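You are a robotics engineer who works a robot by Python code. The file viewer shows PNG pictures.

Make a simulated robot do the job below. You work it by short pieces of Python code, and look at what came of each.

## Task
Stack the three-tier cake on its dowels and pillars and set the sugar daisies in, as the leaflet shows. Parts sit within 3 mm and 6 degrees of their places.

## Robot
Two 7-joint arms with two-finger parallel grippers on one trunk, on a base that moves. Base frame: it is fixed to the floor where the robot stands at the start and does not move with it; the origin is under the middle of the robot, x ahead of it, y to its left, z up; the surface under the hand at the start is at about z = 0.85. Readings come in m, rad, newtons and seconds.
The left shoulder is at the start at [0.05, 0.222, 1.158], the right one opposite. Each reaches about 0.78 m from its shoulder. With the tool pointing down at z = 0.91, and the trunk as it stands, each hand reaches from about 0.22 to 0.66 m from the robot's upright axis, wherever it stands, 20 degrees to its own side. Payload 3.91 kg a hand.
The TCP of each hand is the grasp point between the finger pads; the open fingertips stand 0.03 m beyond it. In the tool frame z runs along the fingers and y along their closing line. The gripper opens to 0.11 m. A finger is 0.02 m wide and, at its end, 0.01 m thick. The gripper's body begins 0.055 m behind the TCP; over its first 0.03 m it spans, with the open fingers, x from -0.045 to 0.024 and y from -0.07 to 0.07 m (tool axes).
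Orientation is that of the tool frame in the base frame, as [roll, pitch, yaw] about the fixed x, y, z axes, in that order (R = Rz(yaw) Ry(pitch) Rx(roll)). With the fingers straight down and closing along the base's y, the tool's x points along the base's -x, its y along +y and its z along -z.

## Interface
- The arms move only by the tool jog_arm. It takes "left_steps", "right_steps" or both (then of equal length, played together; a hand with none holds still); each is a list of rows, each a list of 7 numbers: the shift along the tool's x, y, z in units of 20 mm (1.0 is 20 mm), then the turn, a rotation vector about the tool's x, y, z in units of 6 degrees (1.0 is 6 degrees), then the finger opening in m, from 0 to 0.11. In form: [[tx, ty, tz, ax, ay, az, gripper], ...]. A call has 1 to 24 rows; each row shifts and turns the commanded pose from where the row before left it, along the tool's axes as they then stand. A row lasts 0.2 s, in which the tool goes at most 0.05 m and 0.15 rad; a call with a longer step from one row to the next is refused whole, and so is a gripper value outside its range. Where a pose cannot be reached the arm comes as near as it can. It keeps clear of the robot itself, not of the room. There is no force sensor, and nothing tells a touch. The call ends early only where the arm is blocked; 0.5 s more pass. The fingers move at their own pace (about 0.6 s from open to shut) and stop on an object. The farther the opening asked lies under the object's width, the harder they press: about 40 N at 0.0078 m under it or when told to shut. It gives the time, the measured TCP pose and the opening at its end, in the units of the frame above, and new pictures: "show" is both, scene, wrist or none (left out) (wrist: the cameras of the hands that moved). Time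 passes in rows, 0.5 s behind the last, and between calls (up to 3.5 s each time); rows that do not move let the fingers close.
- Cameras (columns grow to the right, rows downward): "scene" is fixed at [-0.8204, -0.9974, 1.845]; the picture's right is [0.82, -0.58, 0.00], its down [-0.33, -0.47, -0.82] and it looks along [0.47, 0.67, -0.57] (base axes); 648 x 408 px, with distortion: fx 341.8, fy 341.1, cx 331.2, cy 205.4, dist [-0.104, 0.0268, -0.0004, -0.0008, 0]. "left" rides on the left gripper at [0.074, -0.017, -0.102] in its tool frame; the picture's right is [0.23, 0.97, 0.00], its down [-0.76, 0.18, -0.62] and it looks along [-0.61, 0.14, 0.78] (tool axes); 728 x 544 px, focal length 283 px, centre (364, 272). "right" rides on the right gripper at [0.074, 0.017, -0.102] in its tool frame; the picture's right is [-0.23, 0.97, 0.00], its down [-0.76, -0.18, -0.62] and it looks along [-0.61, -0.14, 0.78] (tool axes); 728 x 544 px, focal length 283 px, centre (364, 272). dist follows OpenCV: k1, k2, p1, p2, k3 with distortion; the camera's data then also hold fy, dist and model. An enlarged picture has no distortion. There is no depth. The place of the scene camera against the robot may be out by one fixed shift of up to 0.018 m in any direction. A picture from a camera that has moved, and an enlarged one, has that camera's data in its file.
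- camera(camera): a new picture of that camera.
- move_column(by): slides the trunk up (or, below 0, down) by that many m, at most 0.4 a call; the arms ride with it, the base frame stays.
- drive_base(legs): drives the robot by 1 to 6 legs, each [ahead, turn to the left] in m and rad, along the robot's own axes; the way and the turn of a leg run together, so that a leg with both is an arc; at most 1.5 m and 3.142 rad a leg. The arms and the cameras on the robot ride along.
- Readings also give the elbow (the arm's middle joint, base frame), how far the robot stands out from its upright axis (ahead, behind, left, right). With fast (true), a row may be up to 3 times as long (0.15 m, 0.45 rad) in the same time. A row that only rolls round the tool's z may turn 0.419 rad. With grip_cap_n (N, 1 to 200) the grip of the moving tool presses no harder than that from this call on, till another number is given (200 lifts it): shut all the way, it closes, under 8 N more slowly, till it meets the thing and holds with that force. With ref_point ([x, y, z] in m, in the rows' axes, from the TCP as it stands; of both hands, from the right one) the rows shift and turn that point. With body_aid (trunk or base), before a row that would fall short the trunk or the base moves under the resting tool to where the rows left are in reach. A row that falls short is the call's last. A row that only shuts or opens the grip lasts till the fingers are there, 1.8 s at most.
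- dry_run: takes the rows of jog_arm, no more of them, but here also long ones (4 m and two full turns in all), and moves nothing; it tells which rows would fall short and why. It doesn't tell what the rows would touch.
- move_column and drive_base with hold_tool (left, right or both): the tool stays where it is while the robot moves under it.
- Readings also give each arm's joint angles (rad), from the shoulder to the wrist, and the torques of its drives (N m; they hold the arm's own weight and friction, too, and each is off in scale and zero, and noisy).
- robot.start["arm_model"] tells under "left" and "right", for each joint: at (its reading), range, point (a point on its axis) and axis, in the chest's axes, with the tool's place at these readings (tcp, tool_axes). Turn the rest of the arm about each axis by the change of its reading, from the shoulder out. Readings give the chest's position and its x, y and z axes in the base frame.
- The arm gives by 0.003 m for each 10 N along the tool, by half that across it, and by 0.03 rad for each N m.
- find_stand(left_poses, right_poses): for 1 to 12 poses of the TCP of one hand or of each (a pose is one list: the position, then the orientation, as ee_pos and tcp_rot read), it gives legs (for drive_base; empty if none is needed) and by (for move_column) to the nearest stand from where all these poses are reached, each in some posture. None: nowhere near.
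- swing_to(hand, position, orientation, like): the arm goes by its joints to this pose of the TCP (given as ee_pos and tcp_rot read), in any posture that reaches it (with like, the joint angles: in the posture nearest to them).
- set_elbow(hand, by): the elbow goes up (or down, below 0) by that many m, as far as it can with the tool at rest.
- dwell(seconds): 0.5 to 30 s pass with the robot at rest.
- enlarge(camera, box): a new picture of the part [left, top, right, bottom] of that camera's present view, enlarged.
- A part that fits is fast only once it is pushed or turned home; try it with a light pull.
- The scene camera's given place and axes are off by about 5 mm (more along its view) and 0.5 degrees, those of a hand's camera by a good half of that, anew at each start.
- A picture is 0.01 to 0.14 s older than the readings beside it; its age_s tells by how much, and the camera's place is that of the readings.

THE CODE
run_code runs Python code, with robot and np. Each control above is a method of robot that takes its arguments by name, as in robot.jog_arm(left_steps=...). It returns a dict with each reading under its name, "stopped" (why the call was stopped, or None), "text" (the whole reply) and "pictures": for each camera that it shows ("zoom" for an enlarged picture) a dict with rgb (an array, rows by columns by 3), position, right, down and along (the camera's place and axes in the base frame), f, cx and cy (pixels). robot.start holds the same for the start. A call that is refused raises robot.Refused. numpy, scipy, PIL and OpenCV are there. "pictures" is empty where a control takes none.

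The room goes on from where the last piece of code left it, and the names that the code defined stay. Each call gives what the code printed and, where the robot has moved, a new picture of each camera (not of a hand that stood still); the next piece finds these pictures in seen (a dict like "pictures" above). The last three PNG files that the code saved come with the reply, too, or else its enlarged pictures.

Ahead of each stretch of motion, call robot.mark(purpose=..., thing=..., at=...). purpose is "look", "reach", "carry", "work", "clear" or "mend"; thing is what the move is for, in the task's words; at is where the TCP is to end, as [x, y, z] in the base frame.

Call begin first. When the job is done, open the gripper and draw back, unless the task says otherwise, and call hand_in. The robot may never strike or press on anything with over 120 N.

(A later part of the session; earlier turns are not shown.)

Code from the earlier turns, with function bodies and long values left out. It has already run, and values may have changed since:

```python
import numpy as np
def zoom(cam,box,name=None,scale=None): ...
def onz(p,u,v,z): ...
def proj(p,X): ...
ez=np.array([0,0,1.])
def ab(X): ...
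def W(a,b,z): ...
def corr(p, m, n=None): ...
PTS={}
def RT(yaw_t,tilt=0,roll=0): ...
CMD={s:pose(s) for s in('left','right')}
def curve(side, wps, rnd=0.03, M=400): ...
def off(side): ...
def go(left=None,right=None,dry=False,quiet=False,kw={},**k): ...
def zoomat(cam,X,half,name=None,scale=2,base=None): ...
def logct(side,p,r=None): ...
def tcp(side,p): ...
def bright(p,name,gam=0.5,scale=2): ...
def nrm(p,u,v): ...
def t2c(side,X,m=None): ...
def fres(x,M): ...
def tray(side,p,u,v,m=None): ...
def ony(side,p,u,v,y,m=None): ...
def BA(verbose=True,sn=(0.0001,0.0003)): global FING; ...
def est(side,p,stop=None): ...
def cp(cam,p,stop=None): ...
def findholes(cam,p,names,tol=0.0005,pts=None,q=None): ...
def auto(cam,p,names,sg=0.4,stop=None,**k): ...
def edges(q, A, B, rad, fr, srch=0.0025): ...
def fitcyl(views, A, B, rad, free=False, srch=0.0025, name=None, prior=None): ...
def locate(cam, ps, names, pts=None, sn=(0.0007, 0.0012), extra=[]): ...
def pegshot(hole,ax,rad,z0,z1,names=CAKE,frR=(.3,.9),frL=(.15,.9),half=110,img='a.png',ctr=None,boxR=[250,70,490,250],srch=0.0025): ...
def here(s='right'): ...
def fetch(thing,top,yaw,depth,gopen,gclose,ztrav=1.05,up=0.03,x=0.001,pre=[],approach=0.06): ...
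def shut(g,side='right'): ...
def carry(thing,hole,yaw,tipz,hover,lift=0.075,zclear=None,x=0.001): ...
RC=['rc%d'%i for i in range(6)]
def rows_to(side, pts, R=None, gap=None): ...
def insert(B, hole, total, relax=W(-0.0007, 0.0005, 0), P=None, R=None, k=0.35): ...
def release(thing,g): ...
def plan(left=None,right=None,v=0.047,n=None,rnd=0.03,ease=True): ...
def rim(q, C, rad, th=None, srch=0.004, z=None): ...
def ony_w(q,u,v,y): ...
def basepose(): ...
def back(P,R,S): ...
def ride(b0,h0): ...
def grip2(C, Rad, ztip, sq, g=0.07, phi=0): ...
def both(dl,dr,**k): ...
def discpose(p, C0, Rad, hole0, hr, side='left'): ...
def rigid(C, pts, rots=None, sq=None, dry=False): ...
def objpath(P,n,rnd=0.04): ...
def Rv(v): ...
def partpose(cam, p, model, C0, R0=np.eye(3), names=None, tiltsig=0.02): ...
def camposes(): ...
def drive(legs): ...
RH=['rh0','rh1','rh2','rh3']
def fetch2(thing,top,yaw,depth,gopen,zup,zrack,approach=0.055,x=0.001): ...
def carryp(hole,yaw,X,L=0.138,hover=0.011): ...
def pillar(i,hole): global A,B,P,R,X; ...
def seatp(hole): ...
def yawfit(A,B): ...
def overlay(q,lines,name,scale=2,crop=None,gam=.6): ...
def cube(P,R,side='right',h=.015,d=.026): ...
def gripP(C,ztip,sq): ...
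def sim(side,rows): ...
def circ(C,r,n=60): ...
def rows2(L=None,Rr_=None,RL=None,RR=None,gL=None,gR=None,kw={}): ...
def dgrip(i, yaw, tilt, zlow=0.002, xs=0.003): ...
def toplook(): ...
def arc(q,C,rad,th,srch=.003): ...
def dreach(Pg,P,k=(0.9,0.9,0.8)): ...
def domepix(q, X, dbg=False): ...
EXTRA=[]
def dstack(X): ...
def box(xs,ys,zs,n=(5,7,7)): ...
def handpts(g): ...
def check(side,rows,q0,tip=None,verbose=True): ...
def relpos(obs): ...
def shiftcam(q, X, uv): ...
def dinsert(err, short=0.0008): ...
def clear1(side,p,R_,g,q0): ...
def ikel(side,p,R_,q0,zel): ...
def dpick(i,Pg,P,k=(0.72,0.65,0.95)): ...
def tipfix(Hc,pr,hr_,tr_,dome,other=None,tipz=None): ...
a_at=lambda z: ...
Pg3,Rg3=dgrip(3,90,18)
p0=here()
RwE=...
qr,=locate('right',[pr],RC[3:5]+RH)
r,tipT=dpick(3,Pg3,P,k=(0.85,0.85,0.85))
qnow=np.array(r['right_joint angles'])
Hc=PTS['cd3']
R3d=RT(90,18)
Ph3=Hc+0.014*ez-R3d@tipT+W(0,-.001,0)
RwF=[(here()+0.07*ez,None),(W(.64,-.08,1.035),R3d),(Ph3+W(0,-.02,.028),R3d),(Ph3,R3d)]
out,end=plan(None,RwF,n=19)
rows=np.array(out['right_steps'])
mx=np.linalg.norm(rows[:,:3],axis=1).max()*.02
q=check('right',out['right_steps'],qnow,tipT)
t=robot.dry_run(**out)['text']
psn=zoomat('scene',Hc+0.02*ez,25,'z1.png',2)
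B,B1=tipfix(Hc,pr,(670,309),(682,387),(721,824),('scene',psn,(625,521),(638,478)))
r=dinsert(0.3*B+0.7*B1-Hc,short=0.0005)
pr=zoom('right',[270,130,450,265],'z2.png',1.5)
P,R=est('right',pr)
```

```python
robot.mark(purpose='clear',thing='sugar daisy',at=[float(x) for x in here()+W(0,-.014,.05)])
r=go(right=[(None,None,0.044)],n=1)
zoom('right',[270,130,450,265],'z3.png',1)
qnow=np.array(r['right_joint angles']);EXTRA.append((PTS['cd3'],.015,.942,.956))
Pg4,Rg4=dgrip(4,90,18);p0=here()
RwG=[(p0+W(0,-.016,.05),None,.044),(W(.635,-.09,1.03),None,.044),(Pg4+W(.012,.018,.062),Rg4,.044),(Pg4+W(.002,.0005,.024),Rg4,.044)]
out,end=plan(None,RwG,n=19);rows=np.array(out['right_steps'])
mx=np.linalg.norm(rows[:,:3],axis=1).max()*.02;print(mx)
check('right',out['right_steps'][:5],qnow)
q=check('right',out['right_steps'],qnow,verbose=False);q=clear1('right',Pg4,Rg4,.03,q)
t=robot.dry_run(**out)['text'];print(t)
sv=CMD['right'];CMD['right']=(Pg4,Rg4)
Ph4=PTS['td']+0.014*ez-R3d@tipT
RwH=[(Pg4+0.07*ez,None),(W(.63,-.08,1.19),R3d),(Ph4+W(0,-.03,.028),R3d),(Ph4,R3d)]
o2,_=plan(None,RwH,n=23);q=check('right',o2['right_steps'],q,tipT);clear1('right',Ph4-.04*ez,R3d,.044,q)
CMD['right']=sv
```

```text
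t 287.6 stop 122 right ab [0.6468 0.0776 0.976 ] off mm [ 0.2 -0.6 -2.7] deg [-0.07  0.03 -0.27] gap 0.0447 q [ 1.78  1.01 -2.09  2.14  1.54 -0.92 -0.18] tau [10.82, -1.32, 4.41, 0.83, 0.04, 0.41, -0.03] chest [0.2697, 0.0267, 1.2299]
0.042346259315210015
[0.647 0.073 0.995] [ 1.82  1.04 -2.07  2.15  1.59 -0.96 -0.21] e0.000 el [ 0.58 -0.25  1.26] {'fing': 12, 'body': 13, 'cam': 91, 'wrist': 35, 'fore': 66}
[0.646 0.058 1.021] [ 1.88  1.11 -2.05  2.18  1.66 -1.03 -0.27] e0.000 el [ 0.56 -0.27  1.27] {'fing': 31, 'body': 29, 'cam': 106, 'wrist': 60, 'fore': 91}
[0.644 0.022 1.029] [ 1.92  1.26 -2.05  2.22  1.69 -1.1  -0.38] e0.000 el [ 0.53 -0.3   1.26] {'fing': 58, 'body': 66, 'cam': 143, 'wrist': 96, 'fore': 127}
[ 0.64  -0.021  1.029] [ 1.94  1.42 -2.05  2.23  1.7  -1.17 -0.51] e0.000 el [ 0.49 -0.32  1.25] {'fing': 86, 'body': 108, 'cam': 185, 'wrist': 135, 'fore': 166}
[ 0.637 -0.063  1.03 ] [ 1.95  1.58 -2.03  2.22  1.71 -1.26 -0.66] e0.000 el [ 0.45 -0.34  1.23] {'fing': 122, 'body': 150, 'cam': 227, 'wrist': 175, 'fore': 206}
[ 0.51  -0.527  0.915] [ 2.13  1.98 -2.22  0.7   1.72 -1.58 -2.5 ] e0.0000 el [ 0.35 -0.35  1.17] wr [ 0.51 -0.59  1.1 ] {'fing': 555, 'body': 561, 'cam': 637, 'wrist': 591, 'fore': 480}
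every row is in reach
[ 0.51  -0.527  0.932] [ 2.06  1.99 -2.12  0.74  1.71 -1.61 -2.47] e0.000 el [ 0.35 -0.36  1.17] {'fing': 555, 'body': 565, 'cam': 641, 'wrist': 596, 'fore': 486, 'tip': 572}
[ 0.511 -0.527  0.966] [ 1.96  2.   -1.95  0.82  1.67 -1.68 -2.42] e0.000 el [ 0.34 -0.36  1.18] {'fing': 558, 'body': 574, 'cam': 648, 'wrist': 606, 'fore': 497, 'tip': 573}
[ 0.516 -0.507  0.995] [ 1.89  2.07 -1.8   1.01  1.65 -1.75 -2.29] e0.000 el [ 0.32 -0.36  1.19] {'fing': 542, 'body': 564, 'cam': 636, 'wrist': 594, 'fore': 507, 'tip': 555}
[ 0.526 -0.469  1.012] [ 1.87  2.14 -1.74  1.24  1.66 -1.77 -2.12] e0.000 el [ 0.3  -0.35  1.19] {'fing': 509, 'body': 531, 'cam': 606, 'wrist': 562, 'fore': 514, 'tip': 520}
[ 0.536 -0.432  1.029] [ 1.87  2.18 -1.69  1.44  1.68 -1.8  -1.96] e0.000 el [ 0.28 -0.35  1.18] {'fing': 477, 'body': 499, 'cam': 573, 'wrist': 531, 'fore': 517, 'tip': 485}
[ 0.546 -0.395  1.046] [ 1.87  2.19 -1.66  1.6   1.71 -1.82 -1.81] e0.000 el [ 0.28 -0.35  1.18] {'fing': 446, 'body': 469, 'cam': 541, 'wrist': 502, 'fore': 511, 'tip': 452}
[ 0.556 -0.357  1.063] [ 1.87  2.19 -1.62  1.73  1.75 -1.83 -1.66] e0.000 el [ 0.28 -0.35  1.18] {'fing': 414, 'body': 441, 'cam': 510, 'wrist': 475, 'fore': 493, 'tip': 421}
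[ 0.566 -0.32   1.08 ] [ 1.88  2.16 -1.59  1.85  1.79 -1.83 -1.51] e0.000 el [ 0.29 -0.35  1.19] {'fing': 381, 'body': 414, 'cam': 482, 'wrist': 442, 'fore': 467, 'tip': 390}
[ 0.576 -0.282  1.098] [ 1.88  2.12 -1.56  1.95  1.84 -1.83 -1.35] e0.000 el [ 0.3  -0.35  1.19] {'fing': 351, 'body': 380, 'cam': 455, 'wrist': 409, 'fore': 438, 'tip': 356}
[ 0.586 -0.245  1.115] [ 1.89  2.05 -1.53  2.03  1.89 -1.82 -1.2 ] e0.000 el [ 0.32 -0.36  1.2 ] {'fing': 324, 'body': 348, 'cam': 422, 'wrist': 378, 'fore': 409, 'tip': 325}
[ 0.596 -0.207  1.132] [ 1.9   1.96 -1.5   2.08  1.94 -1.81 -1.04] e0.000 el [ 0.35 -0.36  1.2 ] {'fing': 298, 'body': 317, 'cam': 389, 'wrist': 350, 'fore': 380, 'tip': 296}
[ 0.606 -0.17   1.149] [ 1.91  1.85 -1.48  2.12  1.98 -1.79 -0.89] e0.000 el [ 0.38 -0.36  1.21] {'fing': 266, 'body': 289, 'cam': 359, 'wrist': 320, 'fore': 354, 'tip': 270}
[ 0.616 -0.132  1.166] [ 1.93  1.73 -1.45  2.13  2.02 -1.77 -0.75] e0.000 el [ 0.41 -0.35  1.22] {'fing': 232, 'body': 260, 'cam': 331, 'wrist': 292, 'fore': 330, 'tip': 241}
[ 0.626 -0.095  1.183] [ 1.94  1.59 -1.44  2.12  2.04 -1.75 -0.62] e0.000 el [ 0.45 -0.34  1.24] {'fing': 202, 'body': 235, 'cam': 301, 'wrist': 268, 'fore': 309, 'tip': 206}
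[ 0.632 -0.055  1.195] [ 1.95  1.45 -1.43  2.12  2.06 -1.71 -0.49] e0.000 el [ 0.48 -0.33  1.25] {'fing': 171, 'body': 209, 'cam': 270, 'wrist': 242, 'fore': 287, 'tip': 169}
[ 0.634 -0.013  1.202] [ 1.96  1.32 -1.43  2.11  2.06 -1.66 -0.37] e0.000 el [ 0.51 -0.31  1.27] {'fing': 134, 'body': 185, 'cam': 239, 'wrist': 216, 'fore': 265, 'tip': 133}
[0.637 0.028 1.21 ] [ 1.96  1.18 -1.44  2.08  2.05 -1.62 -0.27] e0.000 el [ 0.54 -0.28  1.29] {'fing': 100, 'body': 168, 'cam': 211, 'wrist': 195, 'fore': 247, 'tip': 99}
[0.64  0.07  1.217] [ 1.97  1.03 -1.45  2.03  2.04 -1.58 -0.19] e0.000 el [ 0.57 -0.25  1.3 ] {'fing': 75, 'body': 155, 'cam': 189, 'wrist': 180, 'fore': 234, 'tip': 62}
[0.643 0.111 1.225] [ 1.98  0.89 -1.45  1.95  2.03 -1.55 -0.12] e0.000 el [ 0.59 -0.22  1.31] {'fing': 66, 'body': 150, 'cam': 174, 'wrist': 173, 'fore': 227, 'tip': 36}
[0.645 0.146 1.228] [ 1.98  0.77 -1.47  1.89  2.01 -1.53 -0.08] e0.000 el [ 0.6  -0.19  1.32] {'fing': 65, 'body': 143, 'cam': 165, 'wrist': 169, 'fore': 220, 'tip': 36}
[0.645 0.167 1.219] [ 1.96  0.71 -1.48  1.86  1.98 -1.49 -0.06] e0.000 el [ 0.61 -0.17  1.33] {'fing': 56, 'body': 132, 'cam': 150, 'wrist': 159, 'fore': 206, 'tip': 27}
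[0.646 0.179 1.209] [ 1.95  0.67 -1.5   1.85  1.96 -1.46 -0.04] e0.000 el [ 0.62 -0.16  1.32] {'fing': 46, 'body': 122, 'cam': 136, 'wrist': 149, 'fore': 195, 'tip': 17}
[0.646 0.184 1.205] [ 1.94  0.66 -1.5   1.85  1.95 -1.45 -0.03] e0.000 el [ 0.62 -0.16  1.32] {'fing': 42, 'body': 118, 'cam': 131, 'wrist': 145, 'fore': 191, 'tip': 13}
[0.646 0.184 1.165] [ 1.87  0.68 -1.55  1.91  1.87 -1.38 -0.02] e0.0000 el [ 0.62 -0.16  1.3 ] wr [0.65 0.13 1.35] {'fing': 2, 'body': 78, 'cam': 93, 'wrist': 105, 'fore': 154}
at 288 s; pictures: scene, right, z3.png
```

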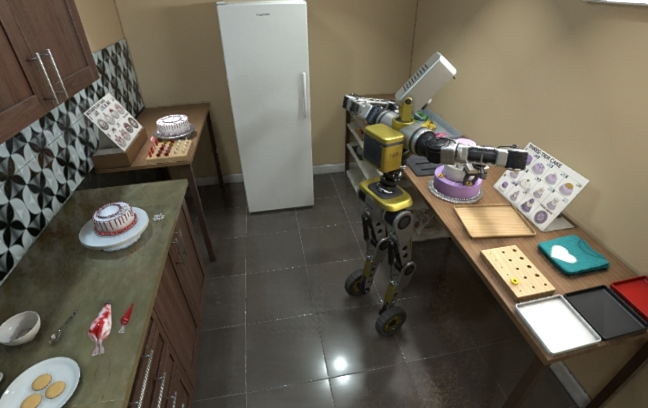

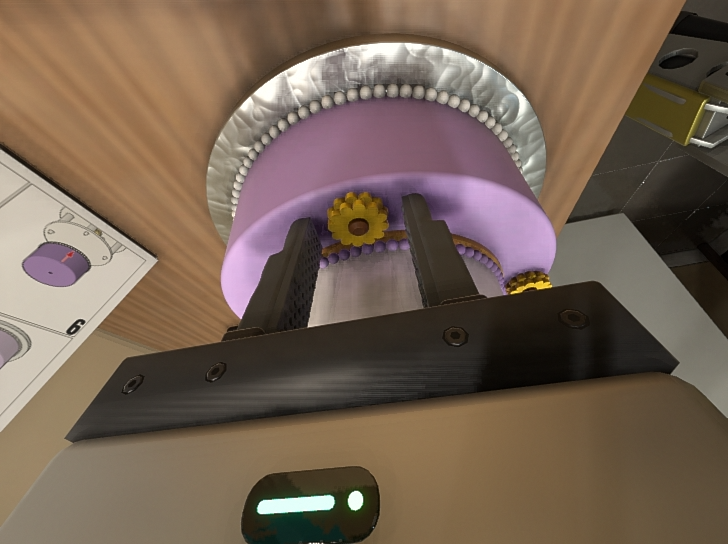

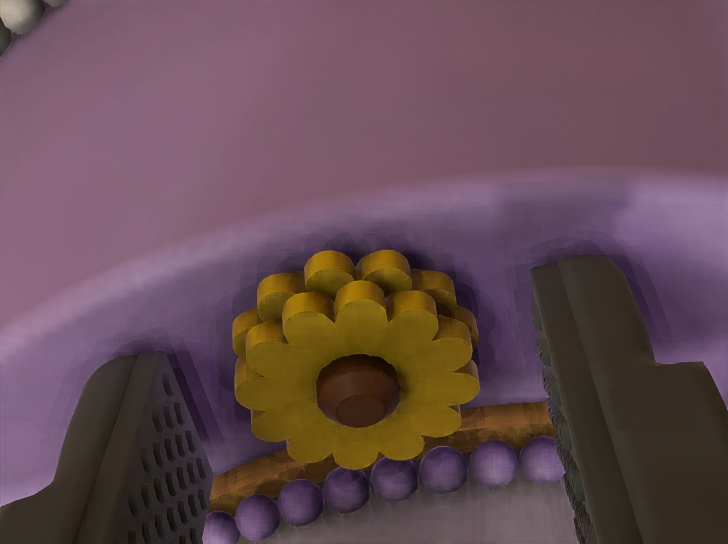

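```python
robot.mark(purpose='reach',thing='sugar daisy',at=[float(x) for x in Pg4])
r=go(right=RwG,n=19)
pr=zoom('right',[130,40,490,309],'z1.png',1.5)
qr,=locate('right',[pr],RC[4:5]+RH)
P,R=est('right',pr);print('tcp',ab(P),'err',ab(P-here())*1000, proj(qr,PTS['rc4'])*1.5)
c,n=domepix(qr,PTS['rc4']);dd=ab(onz(qr,*c,0.8926)-PTS['rc4'])*1000;print(dd)
assert np.abs(dd).max()<2
r,tipT=dpick(4,Pg4,P,k=(0.9,0.85,0.85))
```

```text
t 291.7 stop 123 right ab [ 0.5102 -0.5272  0.9363] off mm [-2.1 -0.3 -3.1] deg [-0.01  0.14 -0.29] gap 0.0447 q [ 2.06  1.99 -2.12  0.74  1.7  -1.61 -2.47] tau [-3.18, -7.61, 3.2, 1.09, 0.04, -0.19, 0.05] chest [0.2704, 0.0258, 1.2344]
  right ['rh1', 'rh3'] noise [-0.2 -0.   0.  -0.1 -0.3  0.2] rms 0.21
tcp [ 0.5098 -0.5273  0.9361] err [-2.5845 -0.3897 -3.279 ] [681.7989 483.2153]
[ 0.2644  0.6536 -0.002 ]
t 292.8 stop 124 right ab [ 0.5113 -0.5274  0.9159] off [-1.4 -0.4 -2.3] [-0.07  0.09 -0.36] gap 0.0447 q [ 2.16  1.97 -2.25  0.68  1.72 -1.57 -2.5 ] tau [-2.8, -9.03, 2.98, 0.84, 0.1, -0.2, 0.01]
  right ['rh3'] noise [-0.4 -0.5 -0.2  0.2 -0.2  0.1] rms 0.10
err [ 0.4262  0.1065 -0.883 ]
t 294.3 stop 125 right ab [ 0.5109 -0.5274  0.9157] off mm [-1.8 -0.3 -2.5] deg [-0.07  0.09 -0.36] gap 0.0286 q [ 2.16  1.98 -2.25  0.68  1.72 -1.57 -2.5 ] tau [-2.21, -9.48, 2.87, 0.4, 0.17, -0.33, -0.05] chest [0.2703, 0.0259, 1.2344]
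  right ['rh3'] noise [-0.4 -0.5 -0.2  0.2 -0.2  0.1] rms 0.09
tip in tool [0.0133 0.0002 0.0576]
at 294 s; pictures: scene, right, z1.png, z2.png
```

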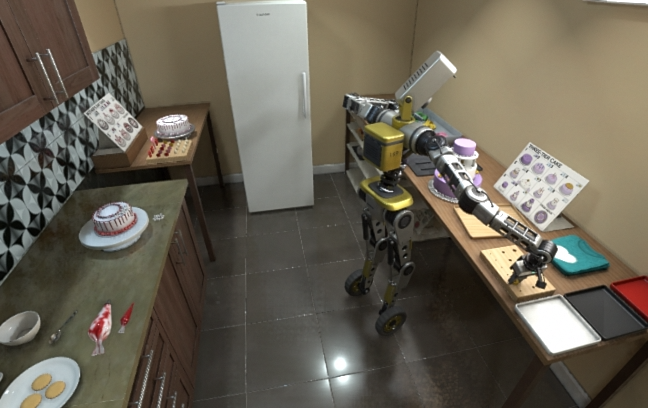

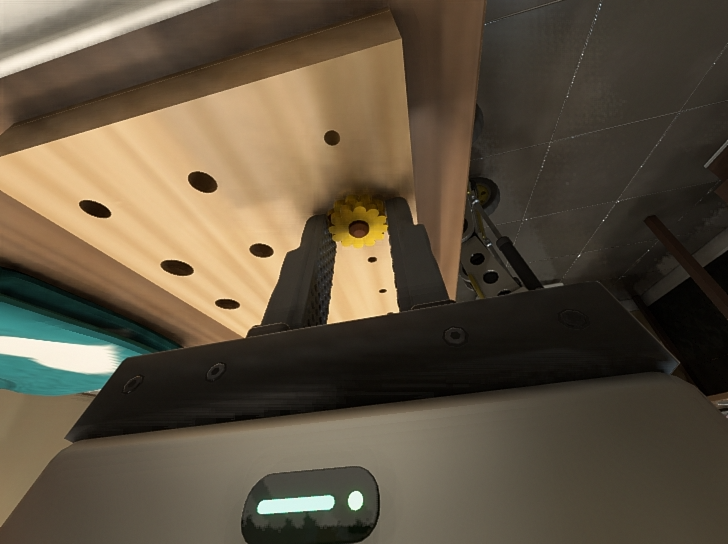

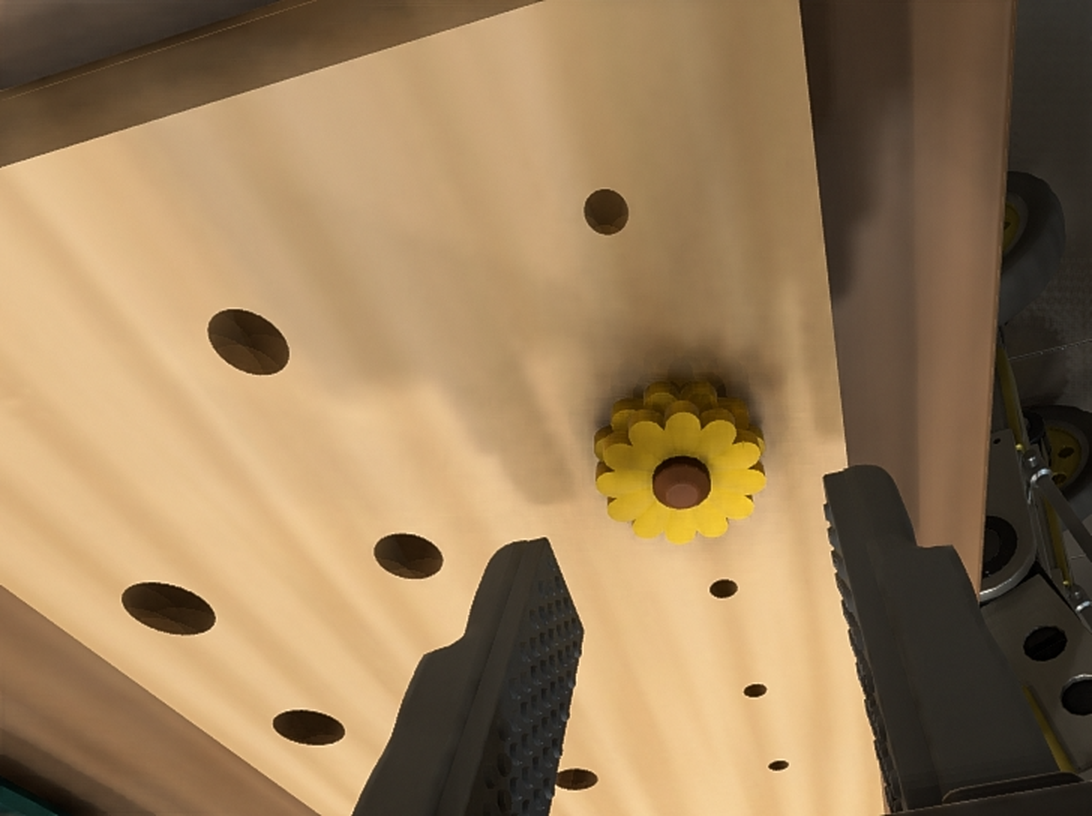

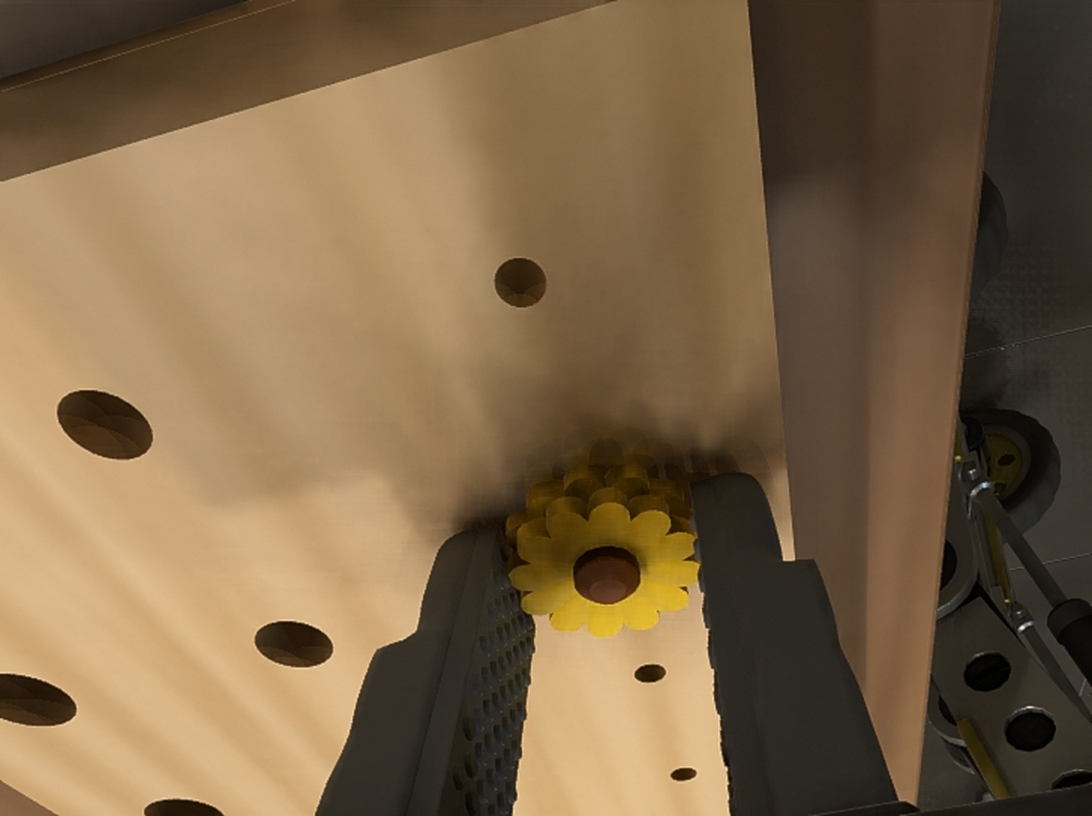

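```python
Hc=PTS['td'];Ph4=Hc+0.014*ez-R3d@tipT
RwH=[(here()+0.07*ez,None),(W(.63,-.08,1.19),R3d),(Ph4+W(0,-.03,.028),R3d),(Ph4,R3d)]
out,end=plan(None,RwH,n=23);t=robot.dry_run(**out)['text'];print(t);assert 'every row' in t
plb=zoom('left',[300,10,450,122])
robot.mark(purpose='carry',thing='sugar daisy',at=[float(x) for x in Ph4-0.04*ez])
r=go(right=RwH,n=23)
pr=zoom('right',[270,130,450,265],'z3.png',2)
pl_=zoomat('left',Hc+0.015*ez,45,'z1.png',2)
```

```text
every row is in reach
t 299.4 stop 126 right ab [0.6464 0.1833 1.2018] off mm [ 0.8 -0.3 -2.1] deg [-0.07  0.09 -0.36] gap 0.0286 q [ 1.79  0.65 -1.32  1.86  1.85 -1.57  0.01] tau [13.18, -0.26, 4.47, -0.78, -0.08, 0.59, -0.03] chest [0.2704, 0.0262, 1.2331]
at 299 s; pictures: scene, right, z3.png, z1.png
```

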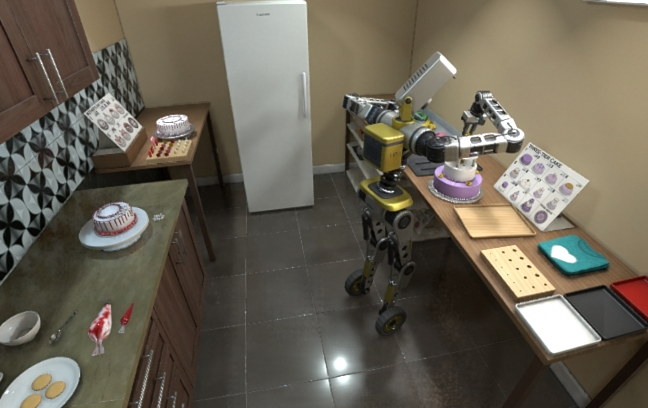

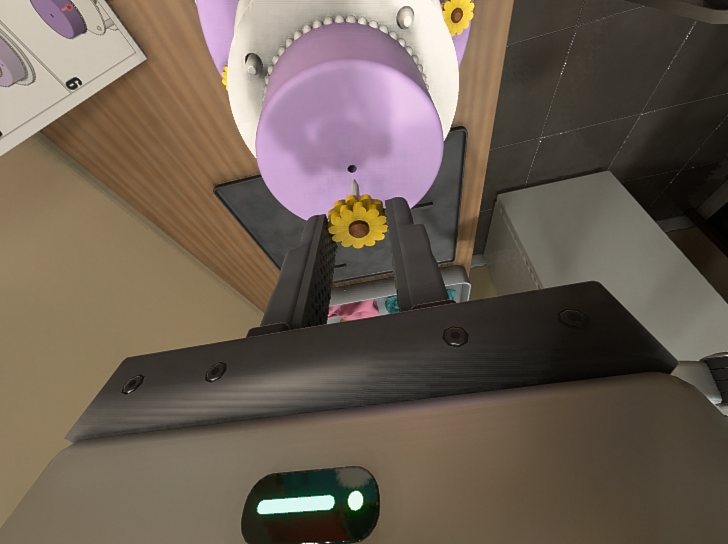

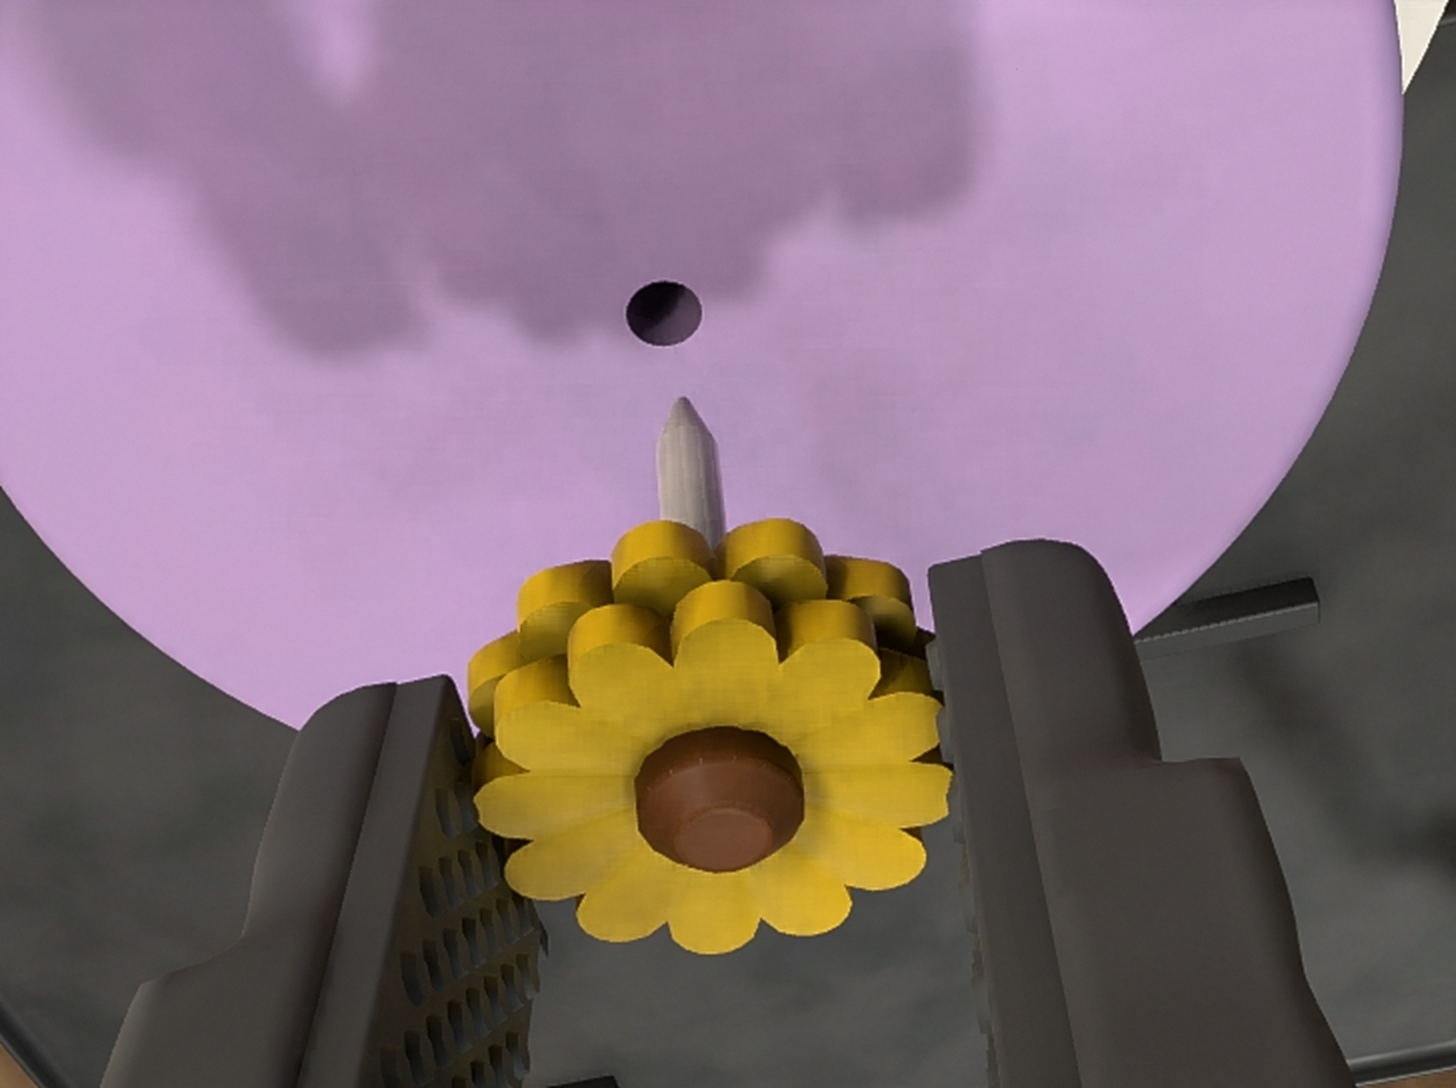

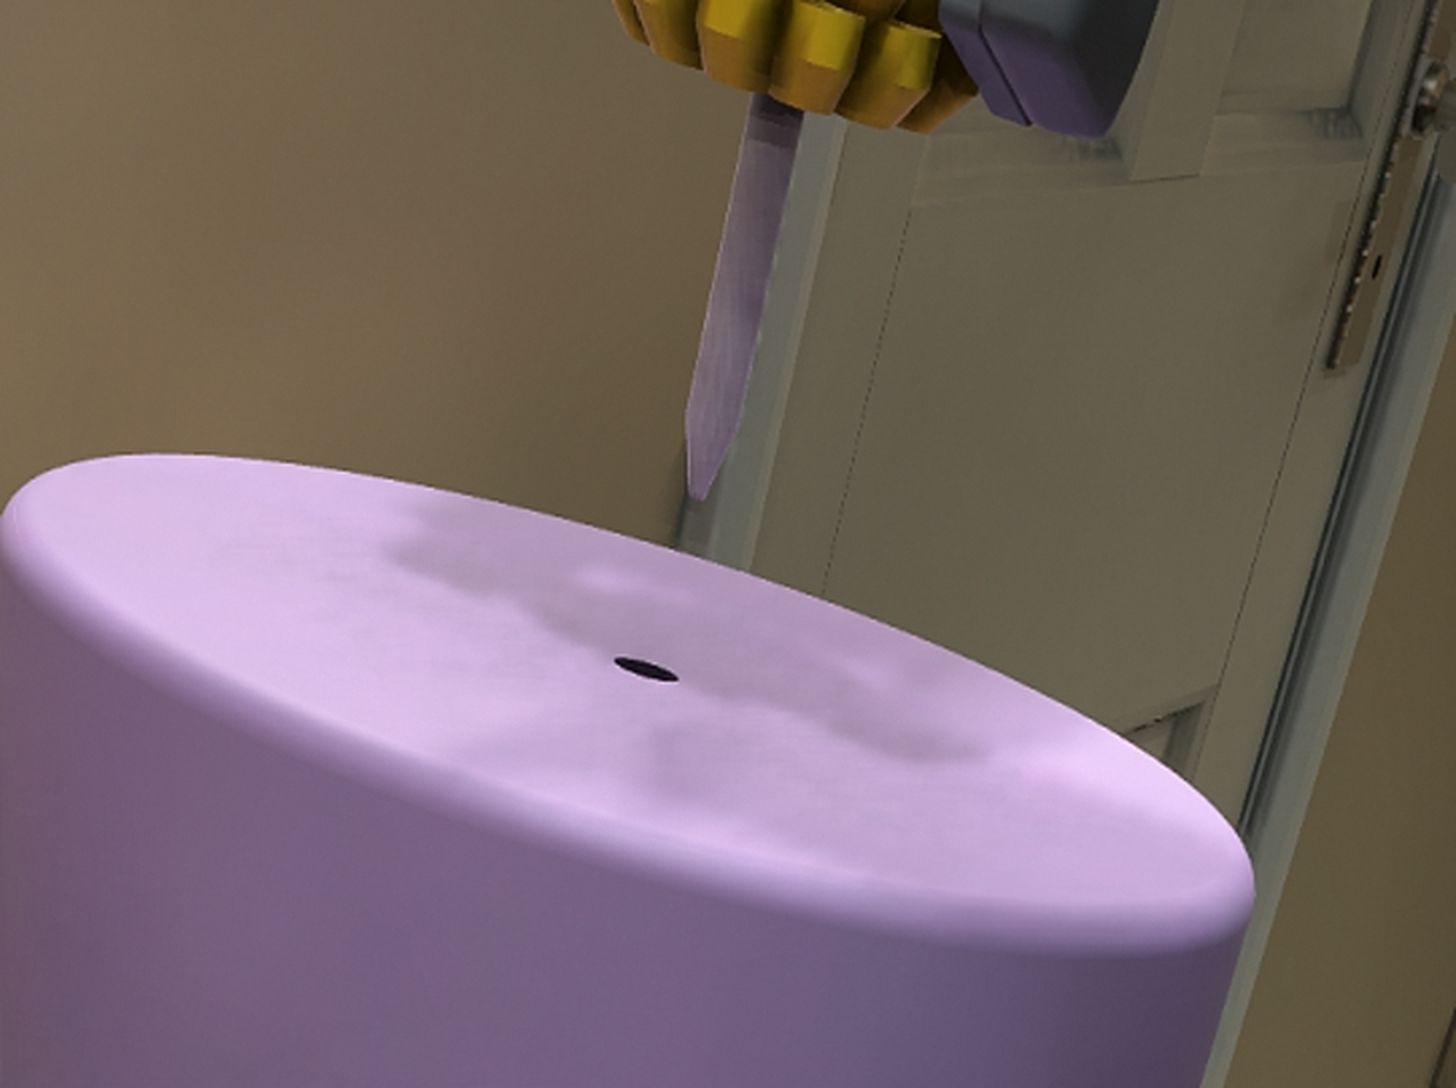

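```python
B,B1=tipfix(Hc,pr,(664,313),(683,396),(724,836),('left',pl_,(646,669),(696,500)))
assert np.linalg.norm(B-B1)<0.0025
r=dinsert(0.7*B+0.3*B1-Hc,short=0.0008)
pr=zoom('right',[270,130,450,265],'z2.png',1.5)
pl_=zoomat('left',Hc+0.015*ez,45,'z1.png',1.5)
P,R=est('right',pr);print('tip-hole',ab(P+R@tipT-Hc)*1000)
```

```text
right cam shift [ 0.2402 -0.7095 -0.4754]
one view: tip-hole [-1.1009 -1.4404 11.5261] from grip [-0.8186 -0.7042 11.5261]
two views: tip-hole [-0.9446 -1.2894 11.4336] [0.1509 0.1509] in tool [0.0139 0.0001 0.0575]
tilt [-0.1061  0.7382] tcp off [-0.7389 -0.5808 -2.4634]
t 301.2 stop 127 right ab [0.6473 0.1837 1.1638] off [ 0.8 -1.2 -2.9] [ 0.05  0.09 -0.31] gap 0.0286 q [ 1.72  0.68 -1.38  1.92  1.78 -1.49  0.01] tau [12.19, 0.16, 3.94, -0.41, -0.14, 0.31, 0.03]
tip-hole [  1.5407   0.0697 -24.5687]
at 301 s; pictures: scene, right, z2.png, z1.png
```

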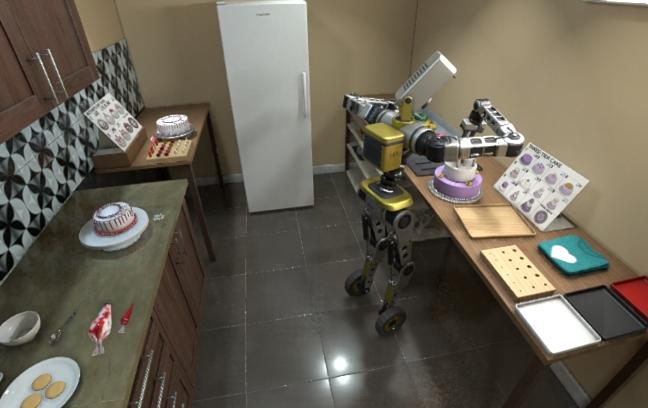

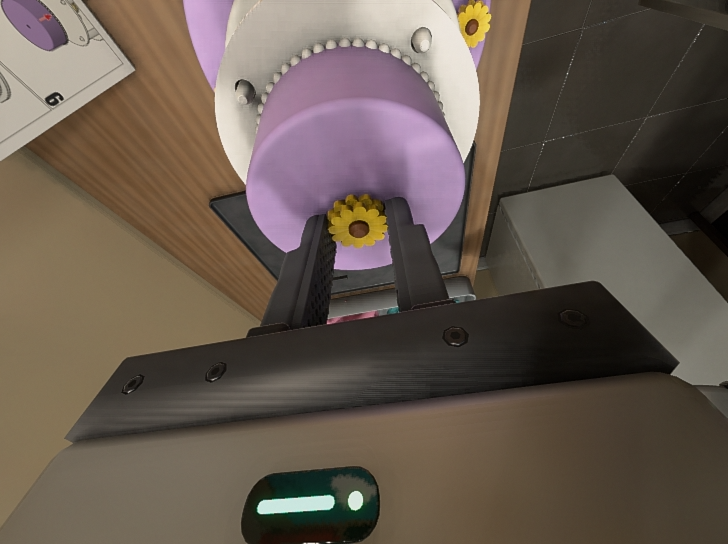

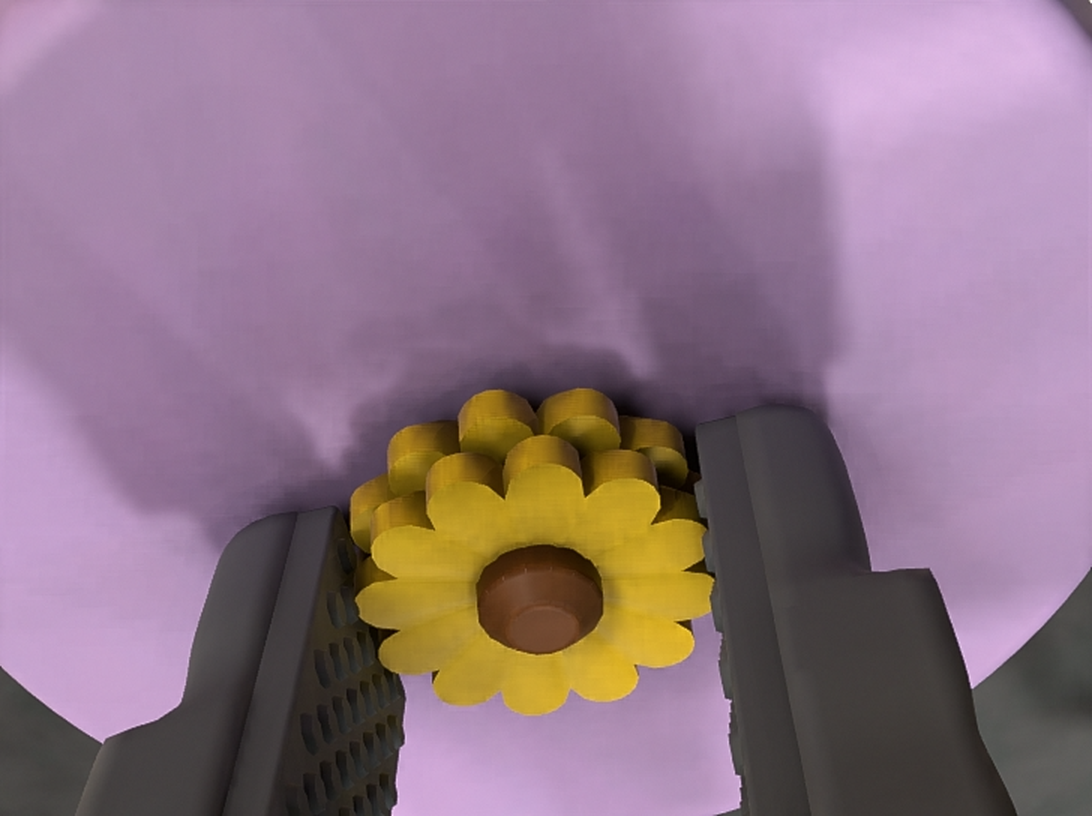

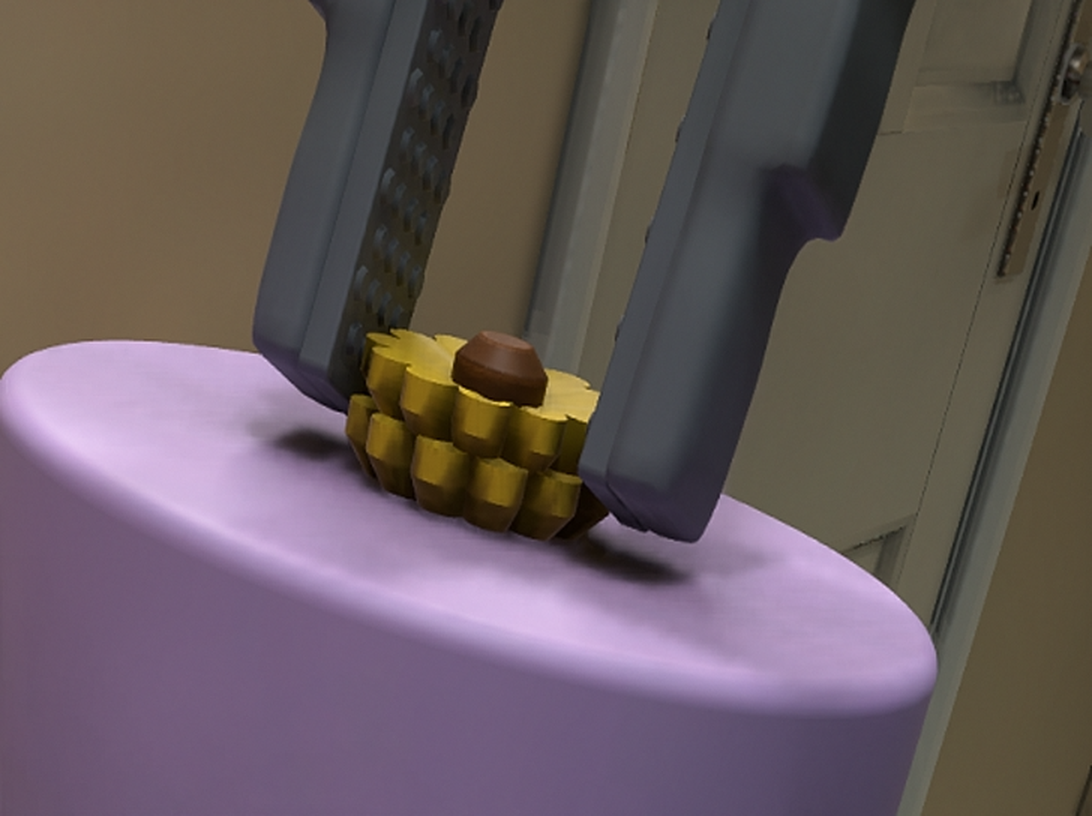

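```python
Pend=W(.58,-.27,1.13)
robot.mark(purpose='clear',thing='sugar daisy',at=[float(x) for x in Pend])
r=go(right=[(None,None,0.05)],n=1)
prT=zoom('right',[200,10,520,249],'z3.png',2)
p0=here()
RwI=[(p0+W(0,-.014,.05),None,.06),(W(.63,.02,1.21),None,.08),(Pend,RT(85,30),.09)]
out,end=plan(None,RwI);t=robot.dry_run(**out)['text'];print(t);assert 'every row' in t
check('right',out['right_steps'],np.array(r['right_joint angles']))
r=go(right=RwI)
plF=zoom('left',[200,10,520,249],'z1.png',2)
psF=zoomat('scene',W(.646,.189,1.0),62,'z2.png',2)
```

```text
t 301.7 stop 128 right ab [0.6476 0.1835 1.1633] off mm [ 1.1 -1.4 -3.4] deg [ 0.05  0.09 -0.31] gap 0.0503 q [ 1.72  0.68 -1.38  1.92  1.78 -1.48  0.01] tau [13.9, -1.12, 4.82, -0.46, -0.04, 0.42, -0.02] chest [0.2689, 0.0261, 1.2333]
every row is in reach
[0.647 0.18  1.184] [ 1.76  0.67 -1.35  1.89  1.83 -1.53  0.  ] e0.000 el [ 0.63 -0.15  1.28] {'fing': 21, 'body': 97, 'cam': 113, 'wrist': 124, 'fore': 168}
[0.646 0.164 1.21 ] [ 1.81  0.71 -1.31  1.88  1.89 -1.58 -0.02] e0.000 el [ 0.62 -0.17  1.29] {'fing': 47, 'body': 123, 'cam': 143, 'wrist': 150, 'fore': 195}
[0.641 0.123 1.215] [ 1.81  0.84 -1.28  1.96  1.93 -1.62 -0.06] e0.000 el [ 0.61 -0.2   1.29] {'fing': 54, 'body': 136, 'cam': 159, 'wrist': 160, 'fore': 211}
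[0.636 0.078 1.213] [ 1.8   0.99 -1.26  2.04  1.98 -1.64 -0.12] e0.000 el [ 0.58 -0.24  1.28] {'fing': 68, 'body': 148, 'cam': 180, 'wrist': 173, 'fore': 226}
[0.631 0.033 1.21 ] [ 1.79  1.15 -1.23  2.1   2.02 -1.67 -0.21] e0.000 el [ 0.55 -0.28  1.27] {'fing': 98, 'body': 166, 'cam': 208, 'wrist': 193, 'fore': 245}
[ 0.625 -0.011  1.201] [ 1.77  1.33 -1.22  2.15  2.05 -1.67 -0.32] e0.000 el [ 0.51 -0.31  1.26] {'fing': 132, 'body': 184, 'cam': 237, 'wrist': 216, 'fore': 265}
[ 0.617 -0.054  1.19 ] [ 1.75  1.52 -1.23  2.18  2.08 -1.66 -0.47] e0.000 el [ 0.47 -0.34  1.24] {'fing': 168, 'body': 210, 'cam': 270, 'wrist': 243, 'fore': 288}
[ 0.61  -0.097  1.178] [ 1.75  1.7  -1.26  2.18  2.1  -1.66 -0.64] e0.000 el [ 0.42 -0.35  1.23] {'fing': 202, 'body': 241, 'cam': 306, 'wrist': 275, 'fore': 318}
[ 0.602 -0.141  1.166] [ 1.75  1.85 -1.31  2.15  2.11 -1.67 -0.81] e0.000 el [ 0.37 -0.36  1.23] {'fing': 240, 'body': 278, 'cam': 343, 'wrist': 311, 'fore': 351}
[ 0.595 -0.184  1.154] [ 1.75  1.98 -1.36  2.09  2.11 -1.7  -0.98] e0.000 el [ 0.34 -0.36  1.22] {'fing': 280, 'body': 317, 'cam': 381, 'wrist': 350, 'fore': 388}
[ 0.588 -0.221  1.144] [ 1.76  2.05 -1.4   2.01  2.1  -1.73 -1.12] e0.000 el [ 0.31 -0.36  1.21] {'fing': 315, 'body': 349, 'cam': 414, 'wrist': 382, 'fore': 421}
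[ 0.584 -0.248  1.136] [ 1.76  2.09 -1.42  1.94  2.1  -1.75 -1.22] e0.000 el [ 0.3  -0.36  1.21] {'fing': 336, 'body': 373, 'cam': 440, 'wrist': 406, 'fore': 446}
[ 0.581 -0.264  1.132] [ 1.76  2.11 -1.44  1.89  2.09 -1.77 -1.28] e0.000 el [ 0.3  -0.36  1.21] {'fing': 349, 'body': 389, 'cam': 455, 'wrist': 421, 'fore': 461}
[ 0.58 -0.27  1.13] [ 1.76  2.12 -1.44  1.87  2.09 -1.77 -1.31] e0.000 el [ 0.3  -0.36  1.21] {'fing': 354, 'body': 394, 'cam': 461, 'wrist': 427, 'fore': 466}
t 305.0 stop 129 right ab [ 0.5794 -0.2709  1.1274] off mm [-0.6 -0.9 -2.6] deg [-0.13  0.19  0.01] gap 0.0902 q [ 1.74  2.13 -1.46  1.87  2.08 -1.75 -1.33] tau [-1.39, -2.5, 4.61, 0.9, 0.42, 0.16, 0.03] chest [0.2701, 0.0261, 1.2387]
at 305 s; pictures: scene, right, z3.png, z1.png, z2.png
```

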